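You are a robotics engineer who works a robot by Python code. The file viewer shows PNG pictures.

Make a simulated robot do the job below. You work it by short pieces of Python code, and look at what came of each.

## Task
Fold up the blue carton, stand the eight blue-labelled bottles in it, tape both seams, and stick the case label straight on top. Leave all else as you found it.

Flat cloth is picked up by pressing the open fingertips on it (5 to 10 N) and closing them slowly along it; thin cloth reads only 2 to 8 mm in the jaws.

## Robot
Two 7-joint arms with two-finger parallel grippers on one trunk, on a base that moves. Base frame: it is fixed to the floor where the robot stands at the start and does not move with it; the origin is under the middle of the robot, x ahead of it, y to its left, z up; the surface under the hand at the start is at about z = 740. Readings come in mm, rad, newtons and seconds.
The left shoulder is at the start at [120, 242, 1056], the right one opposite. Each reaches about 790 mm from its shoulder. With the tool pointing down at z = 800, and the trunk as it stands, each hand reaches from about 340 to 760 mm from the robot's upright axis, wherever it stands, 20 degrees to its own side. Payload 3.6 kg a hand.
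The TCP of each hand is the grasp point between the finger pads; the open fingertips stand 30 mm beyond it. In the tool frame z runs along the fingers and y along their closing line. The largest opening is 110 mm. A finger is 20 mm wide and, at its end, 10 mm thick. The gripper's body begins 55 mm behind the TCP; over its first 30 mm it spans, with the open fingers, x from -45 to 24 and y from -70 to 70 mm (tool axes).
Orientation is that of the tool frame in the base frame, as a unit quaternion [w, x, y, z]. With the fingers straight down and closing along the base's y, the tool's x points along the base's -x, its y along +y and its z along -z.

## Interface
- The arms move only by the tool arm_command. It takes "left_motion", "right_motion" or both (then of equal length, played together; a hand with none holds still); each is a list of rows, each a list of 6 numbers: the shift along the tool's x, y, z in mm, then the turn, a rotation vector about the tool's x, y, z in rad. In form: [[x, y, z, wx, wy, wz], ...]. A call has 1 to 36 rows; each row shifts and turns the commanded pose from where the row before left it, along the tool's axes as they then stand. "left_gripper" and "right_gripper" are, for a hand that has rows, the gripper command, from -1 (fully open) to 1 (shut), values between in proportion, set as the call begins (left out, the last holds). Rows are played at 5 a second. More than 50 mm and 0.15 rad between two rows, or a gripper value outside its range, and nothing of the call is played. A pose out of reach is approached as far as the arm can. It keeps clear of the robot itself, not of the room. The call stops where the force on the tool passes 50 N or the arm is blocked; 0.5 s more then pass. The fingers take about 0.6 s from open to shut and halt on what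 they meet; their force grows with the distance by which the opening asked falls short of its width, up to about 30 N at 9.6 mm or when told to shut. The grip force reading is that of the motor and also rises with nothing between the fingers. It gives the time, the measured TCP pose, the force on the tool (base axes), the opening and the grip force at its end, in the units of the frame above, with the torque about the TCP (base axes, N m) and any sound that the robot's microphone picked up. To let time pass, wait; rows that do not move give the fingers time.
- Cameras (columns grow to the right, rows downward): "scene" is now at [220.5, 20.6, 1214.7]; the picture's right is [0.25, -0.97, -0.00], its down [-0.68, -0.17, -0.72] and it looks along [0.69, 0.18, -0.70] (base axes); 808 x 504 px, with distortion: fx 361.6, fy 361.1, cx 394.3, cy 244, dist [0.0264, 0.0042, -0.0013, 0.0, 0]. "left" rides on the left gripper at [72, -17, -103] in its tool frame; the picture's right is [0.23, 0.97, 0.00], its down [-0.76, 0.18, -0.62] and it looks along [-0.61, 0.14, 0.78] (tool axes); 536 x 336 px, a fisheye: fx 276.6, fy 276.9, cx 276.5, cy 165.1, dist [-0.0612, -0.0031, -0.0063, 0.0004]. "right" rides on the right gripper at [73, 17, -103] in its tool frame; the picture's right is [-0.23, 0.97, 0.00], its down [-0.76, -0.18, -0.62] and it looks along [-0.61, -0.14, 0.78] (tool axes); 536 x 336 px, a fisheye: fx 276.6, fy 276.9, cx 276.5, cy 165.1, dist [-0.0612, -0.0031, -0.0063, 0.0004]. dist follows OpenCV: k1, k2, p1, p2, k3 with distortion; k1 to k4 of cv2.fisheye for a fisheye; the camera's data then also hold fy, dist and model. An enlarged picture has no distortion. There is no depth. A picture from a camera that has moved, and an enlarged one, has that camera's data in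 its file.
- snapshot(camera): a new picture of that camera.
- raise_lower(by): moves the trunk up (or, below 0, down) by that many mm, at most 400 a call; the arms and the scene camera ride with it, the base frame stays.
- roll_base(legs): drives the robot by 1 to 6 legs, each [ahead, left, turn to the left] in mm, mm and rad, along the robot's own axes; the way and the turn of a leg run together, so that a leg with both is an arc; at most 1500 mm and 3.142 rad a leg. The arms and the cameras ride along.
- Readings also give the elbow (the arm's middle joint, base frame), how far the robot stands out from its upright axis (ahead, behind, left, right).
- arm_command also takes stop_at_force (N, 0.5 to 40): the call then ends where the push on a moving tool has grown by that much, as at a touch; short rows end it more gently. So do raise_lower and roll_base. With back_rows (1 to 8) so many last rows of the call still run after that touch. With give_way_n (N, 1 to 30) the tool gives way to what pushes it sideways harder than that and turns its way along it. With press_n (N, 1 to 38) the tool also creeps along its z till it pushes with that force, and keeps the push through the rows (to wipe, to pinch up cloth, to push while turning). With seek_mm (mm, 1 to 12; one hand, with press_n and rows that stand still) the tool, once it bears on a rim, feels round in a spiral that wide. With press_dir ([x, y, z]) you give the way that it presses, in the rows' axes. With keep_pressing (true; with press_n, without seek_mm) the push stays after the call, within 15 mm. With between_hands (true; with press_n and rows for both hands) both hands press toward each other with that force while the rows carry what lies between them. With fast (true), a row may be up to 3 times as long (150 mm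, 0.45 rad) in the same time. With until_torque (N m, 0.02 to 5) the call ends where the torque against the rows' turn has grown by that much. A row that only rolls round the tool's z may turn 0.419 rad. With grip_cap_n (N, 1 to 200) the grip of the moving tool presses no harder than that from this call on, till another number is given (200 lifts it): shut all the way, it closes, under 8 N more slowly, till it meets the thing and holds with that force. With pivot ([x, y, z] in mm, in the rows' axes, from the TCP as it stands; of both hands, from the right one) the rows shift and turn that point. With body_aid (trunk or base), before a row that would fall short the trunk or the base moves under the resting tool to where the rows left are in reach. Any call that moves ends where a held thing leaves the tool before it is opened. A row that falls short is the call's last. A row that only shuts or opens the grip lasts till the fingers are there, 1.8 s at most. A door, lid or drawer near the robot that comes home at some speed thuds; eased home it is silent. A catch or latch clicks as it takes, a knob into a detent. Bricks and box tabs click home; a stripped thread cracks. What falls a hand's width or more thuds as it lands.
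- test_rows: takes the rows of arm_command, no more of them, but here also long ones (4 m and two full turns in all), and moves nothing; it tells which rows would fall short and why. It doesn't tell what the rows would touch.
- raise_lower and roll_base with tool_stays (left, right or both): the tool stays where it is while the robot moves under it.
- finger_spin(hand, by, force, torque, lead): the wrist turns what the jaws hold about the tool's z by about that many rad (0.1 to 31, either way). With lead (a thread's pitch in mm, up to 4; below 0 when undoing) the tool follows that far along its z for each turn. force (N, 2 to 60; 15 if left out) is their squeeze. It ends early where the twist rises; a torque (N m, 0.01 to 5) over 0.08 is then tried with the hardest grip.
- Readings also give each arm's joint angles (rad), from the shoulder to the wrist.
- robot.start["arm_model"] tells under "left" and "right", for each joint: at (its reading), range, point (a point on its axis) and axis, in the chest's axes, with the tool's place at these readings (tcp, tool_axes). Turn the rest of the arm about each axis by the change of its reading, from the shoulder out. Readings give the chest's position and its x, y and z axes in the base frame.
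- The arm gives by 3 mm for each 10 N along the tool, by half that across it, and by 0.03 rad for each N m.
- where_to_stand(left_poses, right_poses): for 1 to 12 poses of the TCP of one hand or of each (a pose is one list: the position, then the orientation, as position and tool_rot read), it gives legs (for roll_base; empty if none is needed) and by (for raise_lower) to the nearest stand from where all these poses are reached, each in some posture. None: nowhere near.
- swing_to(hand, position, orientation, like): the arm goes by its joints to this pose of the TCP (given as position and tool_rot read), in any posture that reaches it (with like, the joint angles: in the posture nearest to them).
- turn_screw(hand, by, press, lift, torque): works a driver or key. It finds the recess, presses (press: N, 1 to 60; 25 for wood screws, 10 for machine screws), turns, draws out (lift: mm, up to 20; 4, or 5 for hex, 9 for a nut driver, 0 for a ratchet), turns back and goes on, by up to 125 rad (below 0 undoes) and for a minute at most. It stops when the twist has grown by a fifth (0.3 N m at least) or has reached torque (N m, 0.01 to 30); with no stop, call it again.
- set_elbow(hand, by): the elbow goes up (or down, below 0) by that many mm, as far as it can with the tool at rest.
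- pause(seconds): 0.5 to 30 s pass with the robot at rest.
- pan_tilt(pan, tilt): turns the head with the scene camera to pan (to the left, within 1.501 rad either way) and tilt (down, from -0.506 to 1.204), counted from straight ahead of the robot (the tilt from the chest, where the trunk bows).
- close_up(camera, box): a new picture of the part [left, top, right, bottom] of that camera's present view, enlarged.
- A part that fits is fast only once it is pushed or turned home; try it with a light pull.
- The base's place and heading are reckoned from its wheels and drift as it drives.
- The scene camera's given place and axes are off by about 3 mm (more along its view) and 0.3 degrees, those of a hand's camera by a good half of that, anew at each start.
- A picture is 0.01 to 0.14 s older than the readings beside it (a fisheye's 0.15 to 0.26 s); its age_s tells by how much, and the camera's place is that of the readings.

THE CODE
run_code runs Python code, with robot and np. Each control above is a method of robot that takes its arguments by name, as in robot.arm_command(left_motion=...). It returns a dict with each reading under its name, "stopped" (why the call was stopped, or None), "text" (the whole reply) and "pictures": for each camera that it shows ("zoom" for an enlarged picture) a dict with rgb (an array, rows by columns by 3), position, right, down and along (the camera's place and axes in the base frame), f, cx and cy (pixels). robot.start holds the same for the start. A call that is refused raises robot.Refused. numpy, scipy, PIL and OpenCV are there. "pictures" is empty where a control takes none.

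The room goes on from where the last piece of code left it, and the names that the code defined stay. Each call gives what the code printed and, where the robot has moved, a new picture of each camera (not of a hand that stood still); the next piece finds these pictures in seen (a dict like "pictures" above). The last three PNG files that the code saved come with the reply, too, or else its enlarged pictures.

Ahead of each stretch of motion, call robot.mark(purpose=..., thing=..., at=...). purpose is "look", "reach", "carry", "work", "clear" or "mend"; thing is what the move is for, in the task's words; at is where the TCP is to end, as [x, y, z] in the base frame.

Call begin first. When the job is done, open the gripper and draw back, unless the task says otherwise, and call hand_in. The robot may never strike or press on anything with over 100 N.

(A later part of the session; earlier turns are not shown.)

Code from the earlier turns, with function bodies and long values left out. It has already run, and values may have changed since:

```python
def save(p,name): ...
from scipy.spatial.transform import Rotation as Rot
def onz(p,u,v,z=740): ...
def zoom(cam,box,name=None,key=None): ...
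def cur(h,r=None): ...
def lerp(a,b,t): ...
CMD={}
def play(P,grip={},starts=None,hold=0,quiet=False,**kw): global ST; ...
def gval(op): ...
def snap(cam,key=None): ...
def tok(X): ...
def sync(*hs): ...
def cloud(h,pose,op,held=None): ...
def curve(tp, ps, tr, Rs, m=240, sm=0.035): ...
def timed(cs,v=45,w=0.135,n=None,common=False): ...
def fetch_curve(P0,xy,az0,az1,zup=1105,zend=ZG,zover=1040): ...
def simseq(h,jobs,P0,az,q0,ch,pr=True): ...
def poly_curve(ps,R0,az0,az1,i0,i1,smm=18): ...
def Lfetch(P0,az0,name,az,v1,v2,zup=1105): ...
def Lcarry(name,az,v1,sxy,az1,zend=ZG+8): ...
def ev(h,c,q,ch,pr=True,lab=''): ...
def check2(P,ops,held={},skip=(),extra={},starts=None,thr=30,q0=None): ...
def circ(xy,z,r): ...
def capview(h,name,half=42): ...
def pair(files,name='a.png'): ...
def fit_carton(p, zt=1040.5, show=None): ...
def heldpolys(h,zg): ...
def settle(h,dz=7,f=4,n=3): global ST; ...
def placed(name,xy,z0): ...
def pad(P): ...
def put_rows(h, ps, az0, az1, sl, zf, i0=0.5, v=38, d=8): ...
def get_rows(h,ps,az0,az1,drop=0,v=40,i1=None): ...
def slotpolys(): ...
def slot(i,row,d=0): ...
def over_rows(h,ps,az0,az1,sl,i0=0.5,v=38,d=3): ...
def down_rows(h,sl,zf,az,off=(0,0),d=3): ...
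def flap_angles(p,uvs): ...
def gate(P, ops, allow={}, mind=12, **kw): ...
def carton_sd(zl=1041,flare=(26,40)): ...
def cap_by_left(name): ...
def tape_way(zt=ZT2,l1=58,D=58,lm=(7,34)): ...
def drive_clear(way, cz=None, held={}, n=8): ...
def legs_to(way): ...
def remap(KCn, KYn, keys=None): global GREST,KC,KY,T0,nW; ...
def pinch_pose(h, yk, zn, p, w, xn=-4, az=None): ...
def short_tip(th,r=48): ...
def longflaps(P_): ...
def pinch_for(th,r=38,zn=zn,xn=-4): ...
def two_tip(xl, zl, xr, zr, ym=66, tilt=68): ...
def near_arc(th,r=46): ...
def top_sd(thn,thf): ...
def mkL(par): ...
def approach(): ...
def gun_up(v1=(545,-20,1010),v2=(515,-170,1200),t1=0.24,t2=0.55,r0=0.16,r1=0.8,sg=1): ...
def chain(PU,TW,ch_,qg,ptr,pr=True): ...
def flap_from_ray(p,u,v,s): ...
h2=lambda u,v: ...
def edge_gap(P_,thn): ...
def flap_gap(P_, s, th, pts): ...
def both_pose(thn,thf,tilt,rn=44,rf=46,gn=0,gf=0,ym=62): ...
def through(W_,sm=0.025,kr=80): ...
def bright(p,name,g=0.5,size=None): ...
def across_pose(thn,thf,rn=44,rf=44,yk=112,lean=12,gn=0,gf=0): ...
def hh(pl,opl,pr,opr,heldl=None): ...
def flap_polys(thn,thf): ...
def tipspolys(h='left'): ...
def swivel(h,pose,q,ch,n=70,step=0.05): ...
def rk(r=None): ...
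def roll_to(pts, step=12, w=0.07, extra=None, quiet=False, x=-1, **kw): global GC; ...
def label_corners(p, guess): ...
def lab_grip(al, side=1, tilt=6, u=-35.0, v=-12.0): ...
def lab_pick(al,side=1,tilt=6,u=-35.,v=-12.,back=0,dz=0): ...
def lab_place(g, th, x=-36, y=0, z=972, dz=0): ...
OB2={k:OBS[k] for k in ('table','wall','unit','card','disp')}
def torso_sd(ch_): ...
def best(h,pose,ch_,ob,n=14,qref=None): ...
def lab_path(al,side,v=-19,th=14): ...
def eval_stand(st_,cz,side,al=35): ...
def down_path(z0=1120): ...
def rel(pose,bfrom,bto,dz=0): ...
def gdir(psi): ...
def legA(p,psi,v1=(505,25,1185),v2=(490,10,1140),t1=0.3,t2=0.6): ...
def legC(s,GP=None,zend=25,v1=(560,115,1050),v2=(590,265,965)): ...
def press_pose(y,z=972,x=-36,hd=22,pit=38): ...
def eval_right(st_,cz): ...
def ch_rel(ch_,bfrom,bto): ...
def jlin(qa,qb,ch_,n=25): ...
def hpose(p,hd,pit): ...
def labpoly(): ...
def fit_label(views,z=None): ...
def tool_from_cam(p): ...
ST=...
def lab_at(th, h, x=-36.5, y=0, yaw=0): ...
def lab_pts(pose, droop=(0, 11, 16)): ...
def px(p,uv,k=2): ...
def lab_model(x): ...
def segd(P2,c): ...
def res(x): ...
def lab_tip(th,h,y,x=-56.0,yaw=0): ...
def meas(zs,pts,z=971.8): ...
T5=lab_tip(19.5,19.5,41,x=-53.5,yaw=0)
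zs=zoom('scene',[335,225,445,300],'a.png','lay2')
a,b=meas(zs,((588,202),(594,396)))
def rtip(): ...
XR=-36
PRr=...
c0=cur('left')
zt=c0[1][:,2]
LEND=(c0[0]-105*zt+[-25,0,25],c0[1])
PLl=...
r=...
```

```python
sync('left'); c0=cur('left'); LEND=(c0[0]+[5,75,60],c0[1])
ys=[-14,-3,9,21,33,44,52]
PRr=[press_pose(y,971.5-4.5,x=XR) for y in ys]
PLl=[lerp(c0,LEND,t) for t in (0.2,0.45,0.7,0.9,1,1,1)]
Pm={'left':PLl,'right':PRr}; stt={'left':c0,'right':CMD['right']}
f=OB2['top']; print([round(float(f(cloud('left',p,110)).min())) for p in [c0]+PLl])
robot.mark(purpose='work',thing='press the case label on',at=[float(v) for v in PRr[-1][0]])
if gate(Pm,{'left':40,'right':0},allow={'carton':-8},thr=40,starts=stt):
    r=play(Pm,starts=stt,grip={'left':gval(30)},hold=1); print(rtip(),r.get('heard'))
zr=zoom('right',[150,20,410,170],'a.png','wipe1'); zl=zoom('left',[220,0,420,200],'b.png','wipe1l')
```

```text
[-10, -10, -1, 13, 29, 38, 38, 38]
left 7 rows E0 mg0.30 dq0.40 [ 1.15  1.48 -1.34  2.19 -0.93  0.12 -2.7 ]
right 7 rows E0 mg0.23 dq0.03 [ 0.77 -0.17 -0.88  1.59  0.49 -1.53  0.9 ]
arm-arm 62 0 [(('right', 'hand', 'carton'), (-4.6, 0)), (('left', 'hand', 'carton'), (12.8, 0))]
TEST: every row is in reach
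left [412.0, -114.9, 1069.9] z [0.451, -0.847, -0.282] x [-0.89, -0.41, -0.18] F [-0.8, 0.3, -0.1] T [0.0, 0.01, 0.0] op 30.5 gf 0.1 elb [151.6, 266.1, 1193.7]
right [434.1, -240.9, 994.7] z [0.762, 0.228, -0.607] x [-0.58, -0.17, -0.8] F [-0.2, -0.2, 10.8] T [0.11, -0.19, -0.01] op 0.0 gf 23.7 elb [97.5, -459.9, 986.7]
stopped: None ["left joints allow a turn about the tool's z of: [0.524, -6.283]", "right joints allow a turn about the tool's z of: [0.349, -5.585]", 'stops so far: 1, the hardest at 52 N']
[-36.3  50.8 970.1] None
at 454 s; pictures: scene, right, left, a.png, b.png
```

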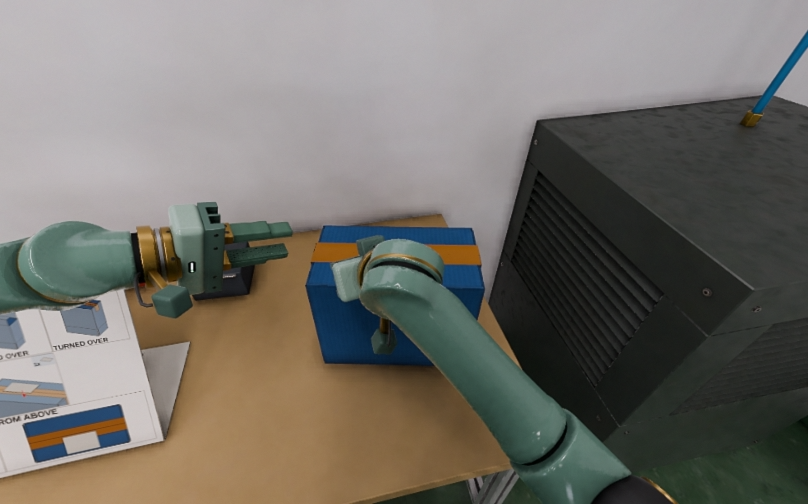

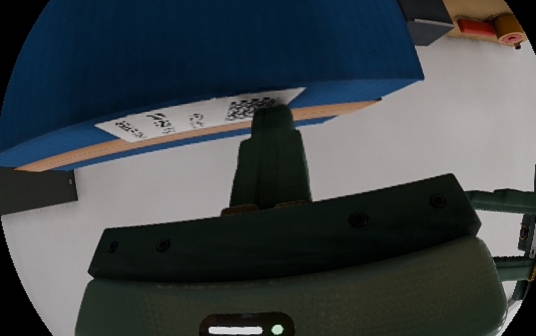

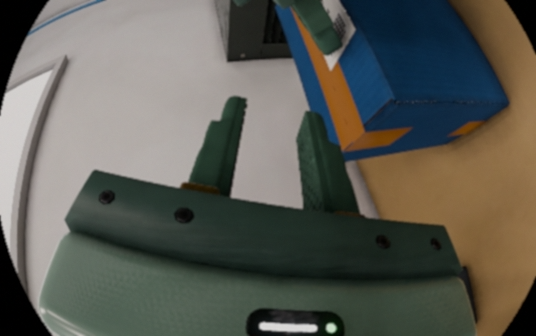

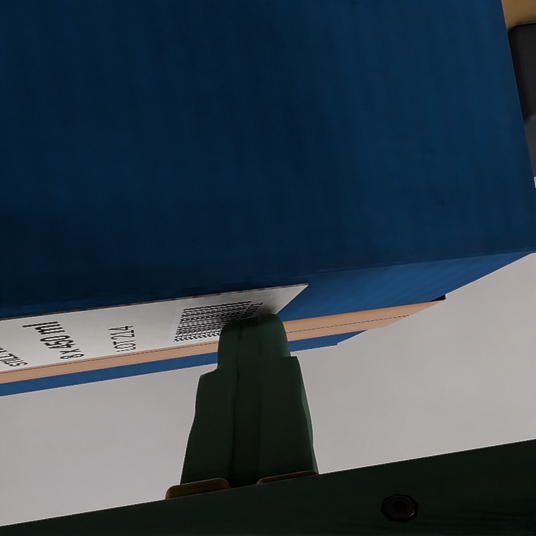

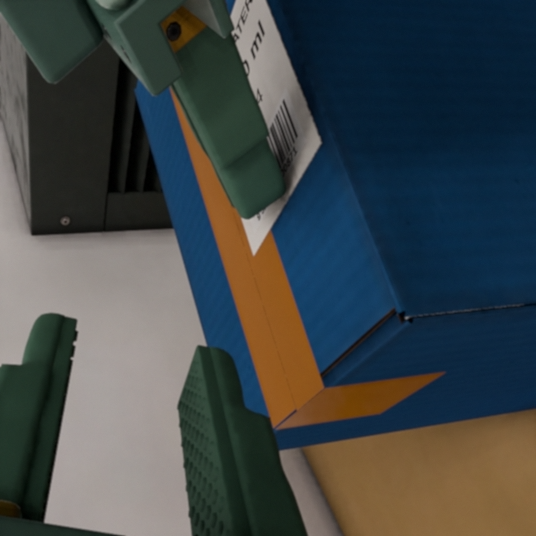

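```python
cr=CMD['right']; REND=press_pose(-215,1050,x=-125,hd=35,pit=40)
up_=[press_pose(50,971.5+8,x=XR-1),press_pose(42,971.5+30,x=XR-6)]
crv=curve([0,0.3,1],[up_[-1][0],press_pose(-30,1040,x=-75)[0],REND[0]],[0,1],[cr[1],REND[1]],sm=0.06)
PRr=timed({'right':crv},v=42)['right']; cl_=cur('left')
robot.mark(purpose='clear',thing='case label',at=[float(v) for v in REND[0]])
g1=gate({'right':up_+PRr},{'left':110,'right':110},allow={'carton':3},thr=60,starts={'right':cr})
print([round(float(f(cloud('right',p,110)).min())) for p in up_+PRr], round(float(f(cloud('left',cl_,110)).min())))
if g1:
    r=play({'right':up_},starts={'right':cr},quiet=True); print(r['right_force'],r.get('heard'))
    r=play({'right':PRr,'left':[cl_]*len(PRr)},starts={'right':up_[-1],'left':cl_},grip={'right':-1,'left':-1},hold=1)
zs=zoom('scene',[295,215,495,305],None,'final_top'); save(zs,'a.png')
zs2=zoom('scene',[345,240,430,295],'b.png','final_lab')
```

```text
right 11 rows E0 mg0.22 dq0.14 [ 0.62  0.34 -0.19  2.2   1.53 -2.06  0.61]
arm-arm 51 0 [(('right', 'hand', 'carton'), (4.9, 0))]
TEST: every row is in reach
[5, 27, 34, 47, 62, 67, 70, 85, 103, 112, 120] 35
[-0.2, -1.1, 0.3] None
left [411.5, -114.8, 1070.9] z [0.451, -0.847, -0.283] x [-0.89, -0.41, -0.18] F [-0.3, 1.1, -0.1] T [0.03, 0.05, 0.01] op 109.8 gf 0.0 elb [151.6, 266.1, 1193.7]
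right [322.8, -499.8, 1077.0] z [0.665, 0.379, -0.644] x [-0.56, -0.32, -0.77] F [0.6, -0.1, -0.9] T [0.03, -0.01, 0.01] op 110.2 gf 0.0 elb [18.1, -637.2, 978.3]
stopped: None ["left joints allow a turn about the tool's z of: [0.524, -6.283]", "right joints allow a turn about the tool's z of: [2.269, -3.665]", 'stops so far: 1, the hardest at 52 N']
at 457 s; pictures: scene, right, left, a.png, b.png
```

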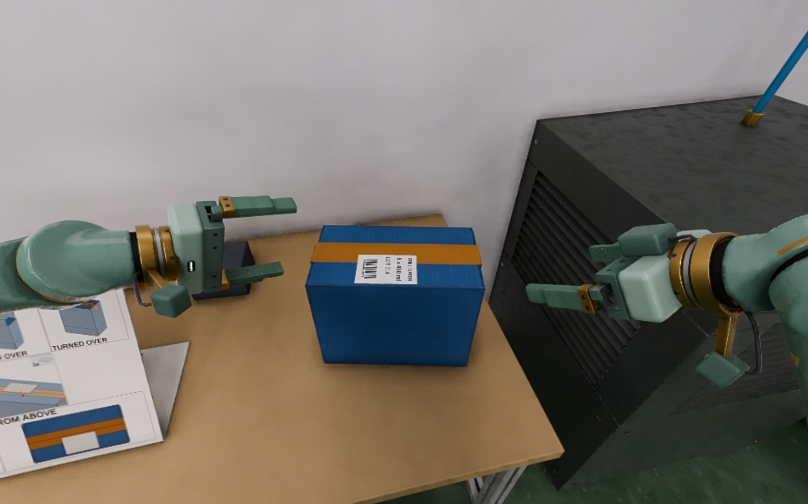

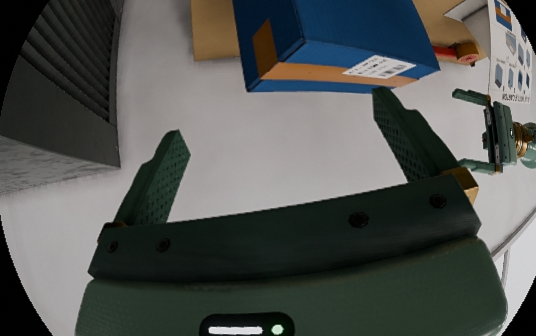

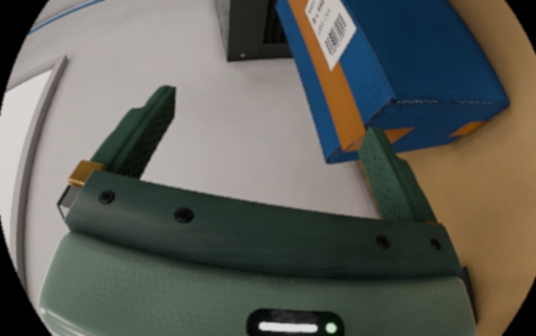

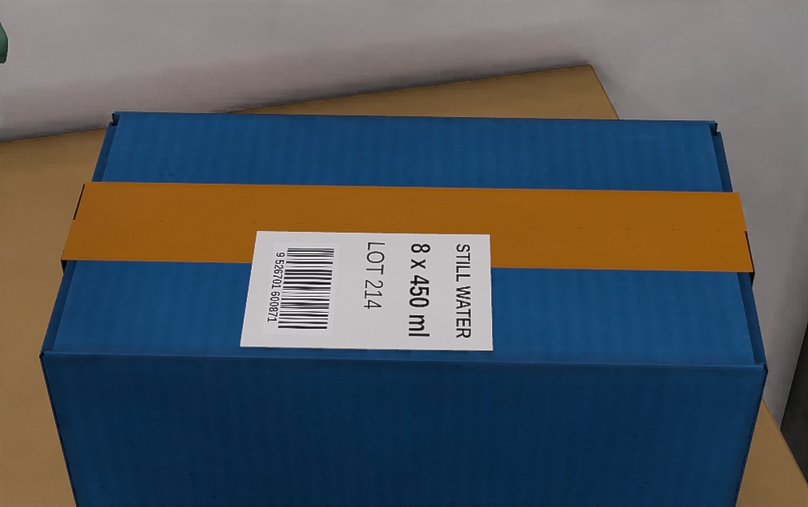

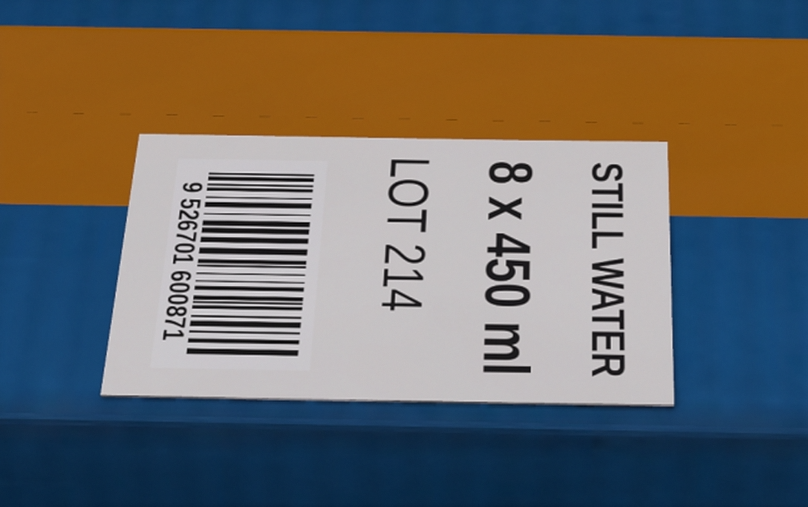

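```python
Cc=label_corners(zs2,[(667,142),(674,405),(101,395),(139,134)]); X=np.array([tok(onz(zs2,*c,972)) for c in Cc]); print(X.round(1),X.mean(0).round(1))
print('label heading',[round(float(np.degrees(np.arctan2(-(X[a]-X[b])[0],(X[a]-X[b])[1]))),2) for a,b in ((3,0),(2,1))])
a,b=meas(zs,((86,182),(738,193))); print('tape heading',round(float(np.degrees(np.arctan2(-(a-b)[0],(a-b)[1]))),2))
zr=zoom('right',[225,0,445,110],'a.png','fin_r'); zr2=zoom('right',[335,45,425,95],'b.png','fin_r2'); zl=zoom('left',[290,0,380,85],'c.png','fin_l')
print(ST['left_joint angles'])
```

```text
[[ -6.3 -33.4 972. ]
 [-70.4 -33.2 972. ]
 [-70.5  62.4 972. ]
 [ -6.5  62.2 972. ]] [-38.4  14.5 972. ]
label heading [0.09, 0.09]
tape heading -0.06
[1.1, 1.475, -1.29, 2.187, -0.972, 0.12, -2.663]
at 457 s; pictures: a.png, b.png, c.png
```

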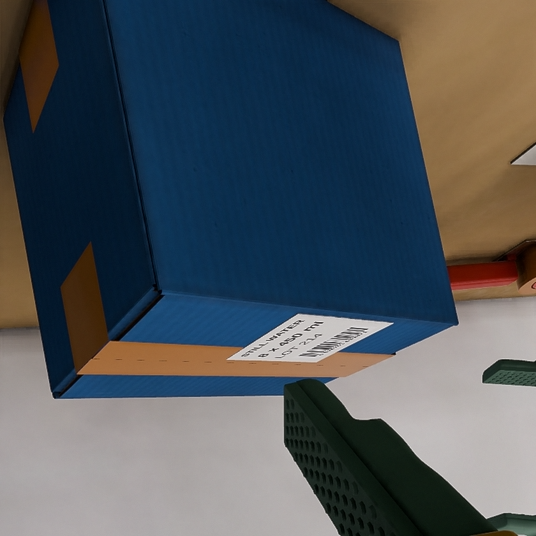

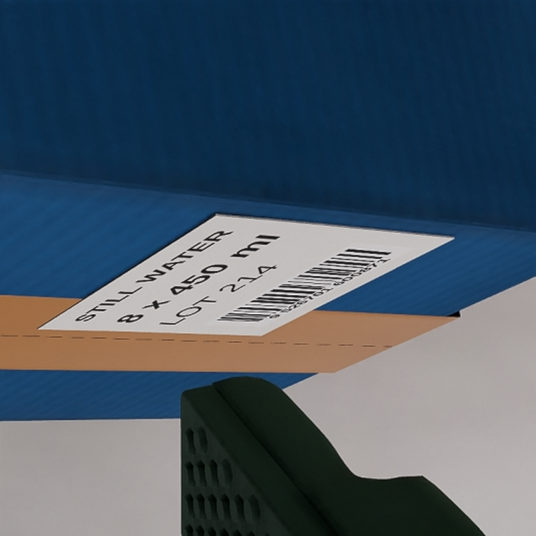

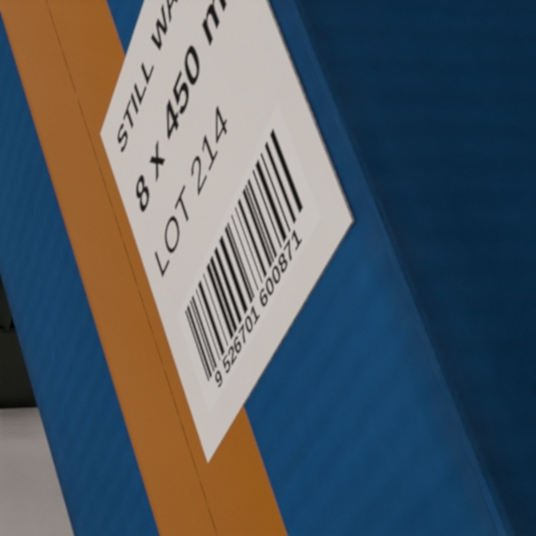

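```python
sync(); c0=cur('left'); LF=(c0[0]+[10,45,75],c0[1])
Pm={'left':[lerp(c0,LF,t) for t in (0.2,0.55,0.85,1)]}
print(round(float(f(cloud('left',LF,110)).min())))
robot.mark(purpose='clear',thing='blue carton',at=[float(v) for v in LF[0]])
if gate(Pm,{'left':110,'right':110},mind=25,thr=90):
    r=play(Pm,hold=2)
ps=snap('scene'); z=zoom('scene',[0,200,580,500],'a.png')
```

```text
123
left 4 rows E0 mg0.23 dq0.09 [ 1.18  1.61 -1.14  2.16 -0.83  0.38 -2.77]
arm-arm 301 0 [(('left', 'hand', 'carton'), (55.9, 0))]
TEST: every row is in reach
left [421.3, -67.3, 1145.4] z [0.451, -0.847, -0.283] x [-0.89, -0.41, -0.18] F [-0.4, 0.2, 0.0] T [0.01, 0.04, 0.02] op 109.8 gf 0.0 elb [116.4, 280.5, 1224.0]
right [323.2, -499.8, 1076.5] z [0.666, 0.379, -0.642] x [-0.56, -0.32, -0.77] F [0.8, -0.2, 0.5] T [0.03, -0.01, -0.01] op 110.2 gf 0.0 elb [18.2, -636.6, 981.3]
stopped: None ["left joints allow a turn about the tool's z of: [0.175, -6.283]", 'stops so far: 1, the hardest at 52 N']
at 459 s; pictures: scene, left, a.png
```

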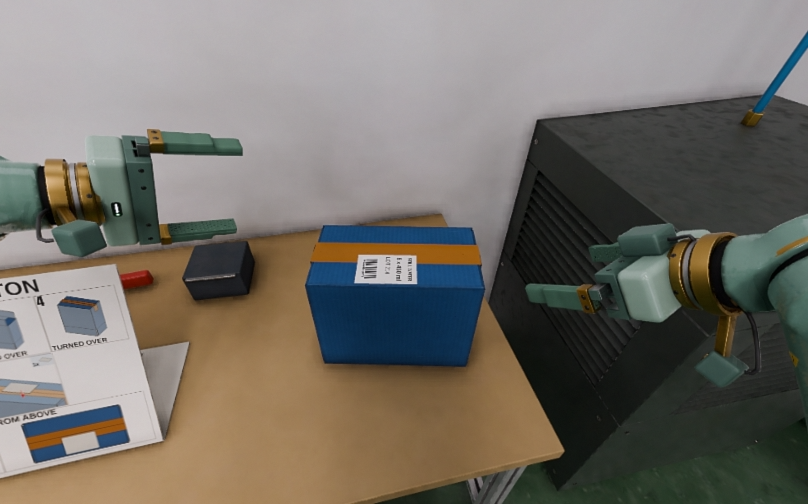

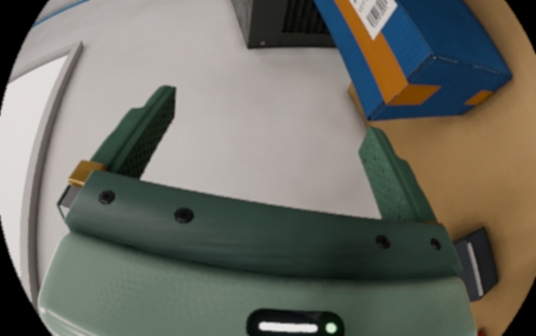

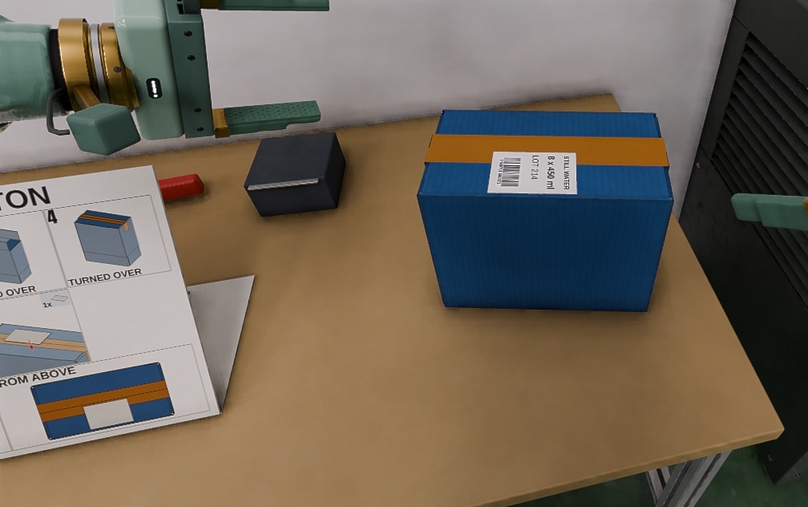

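Request:
hand_in()

```text
Handed in.
```

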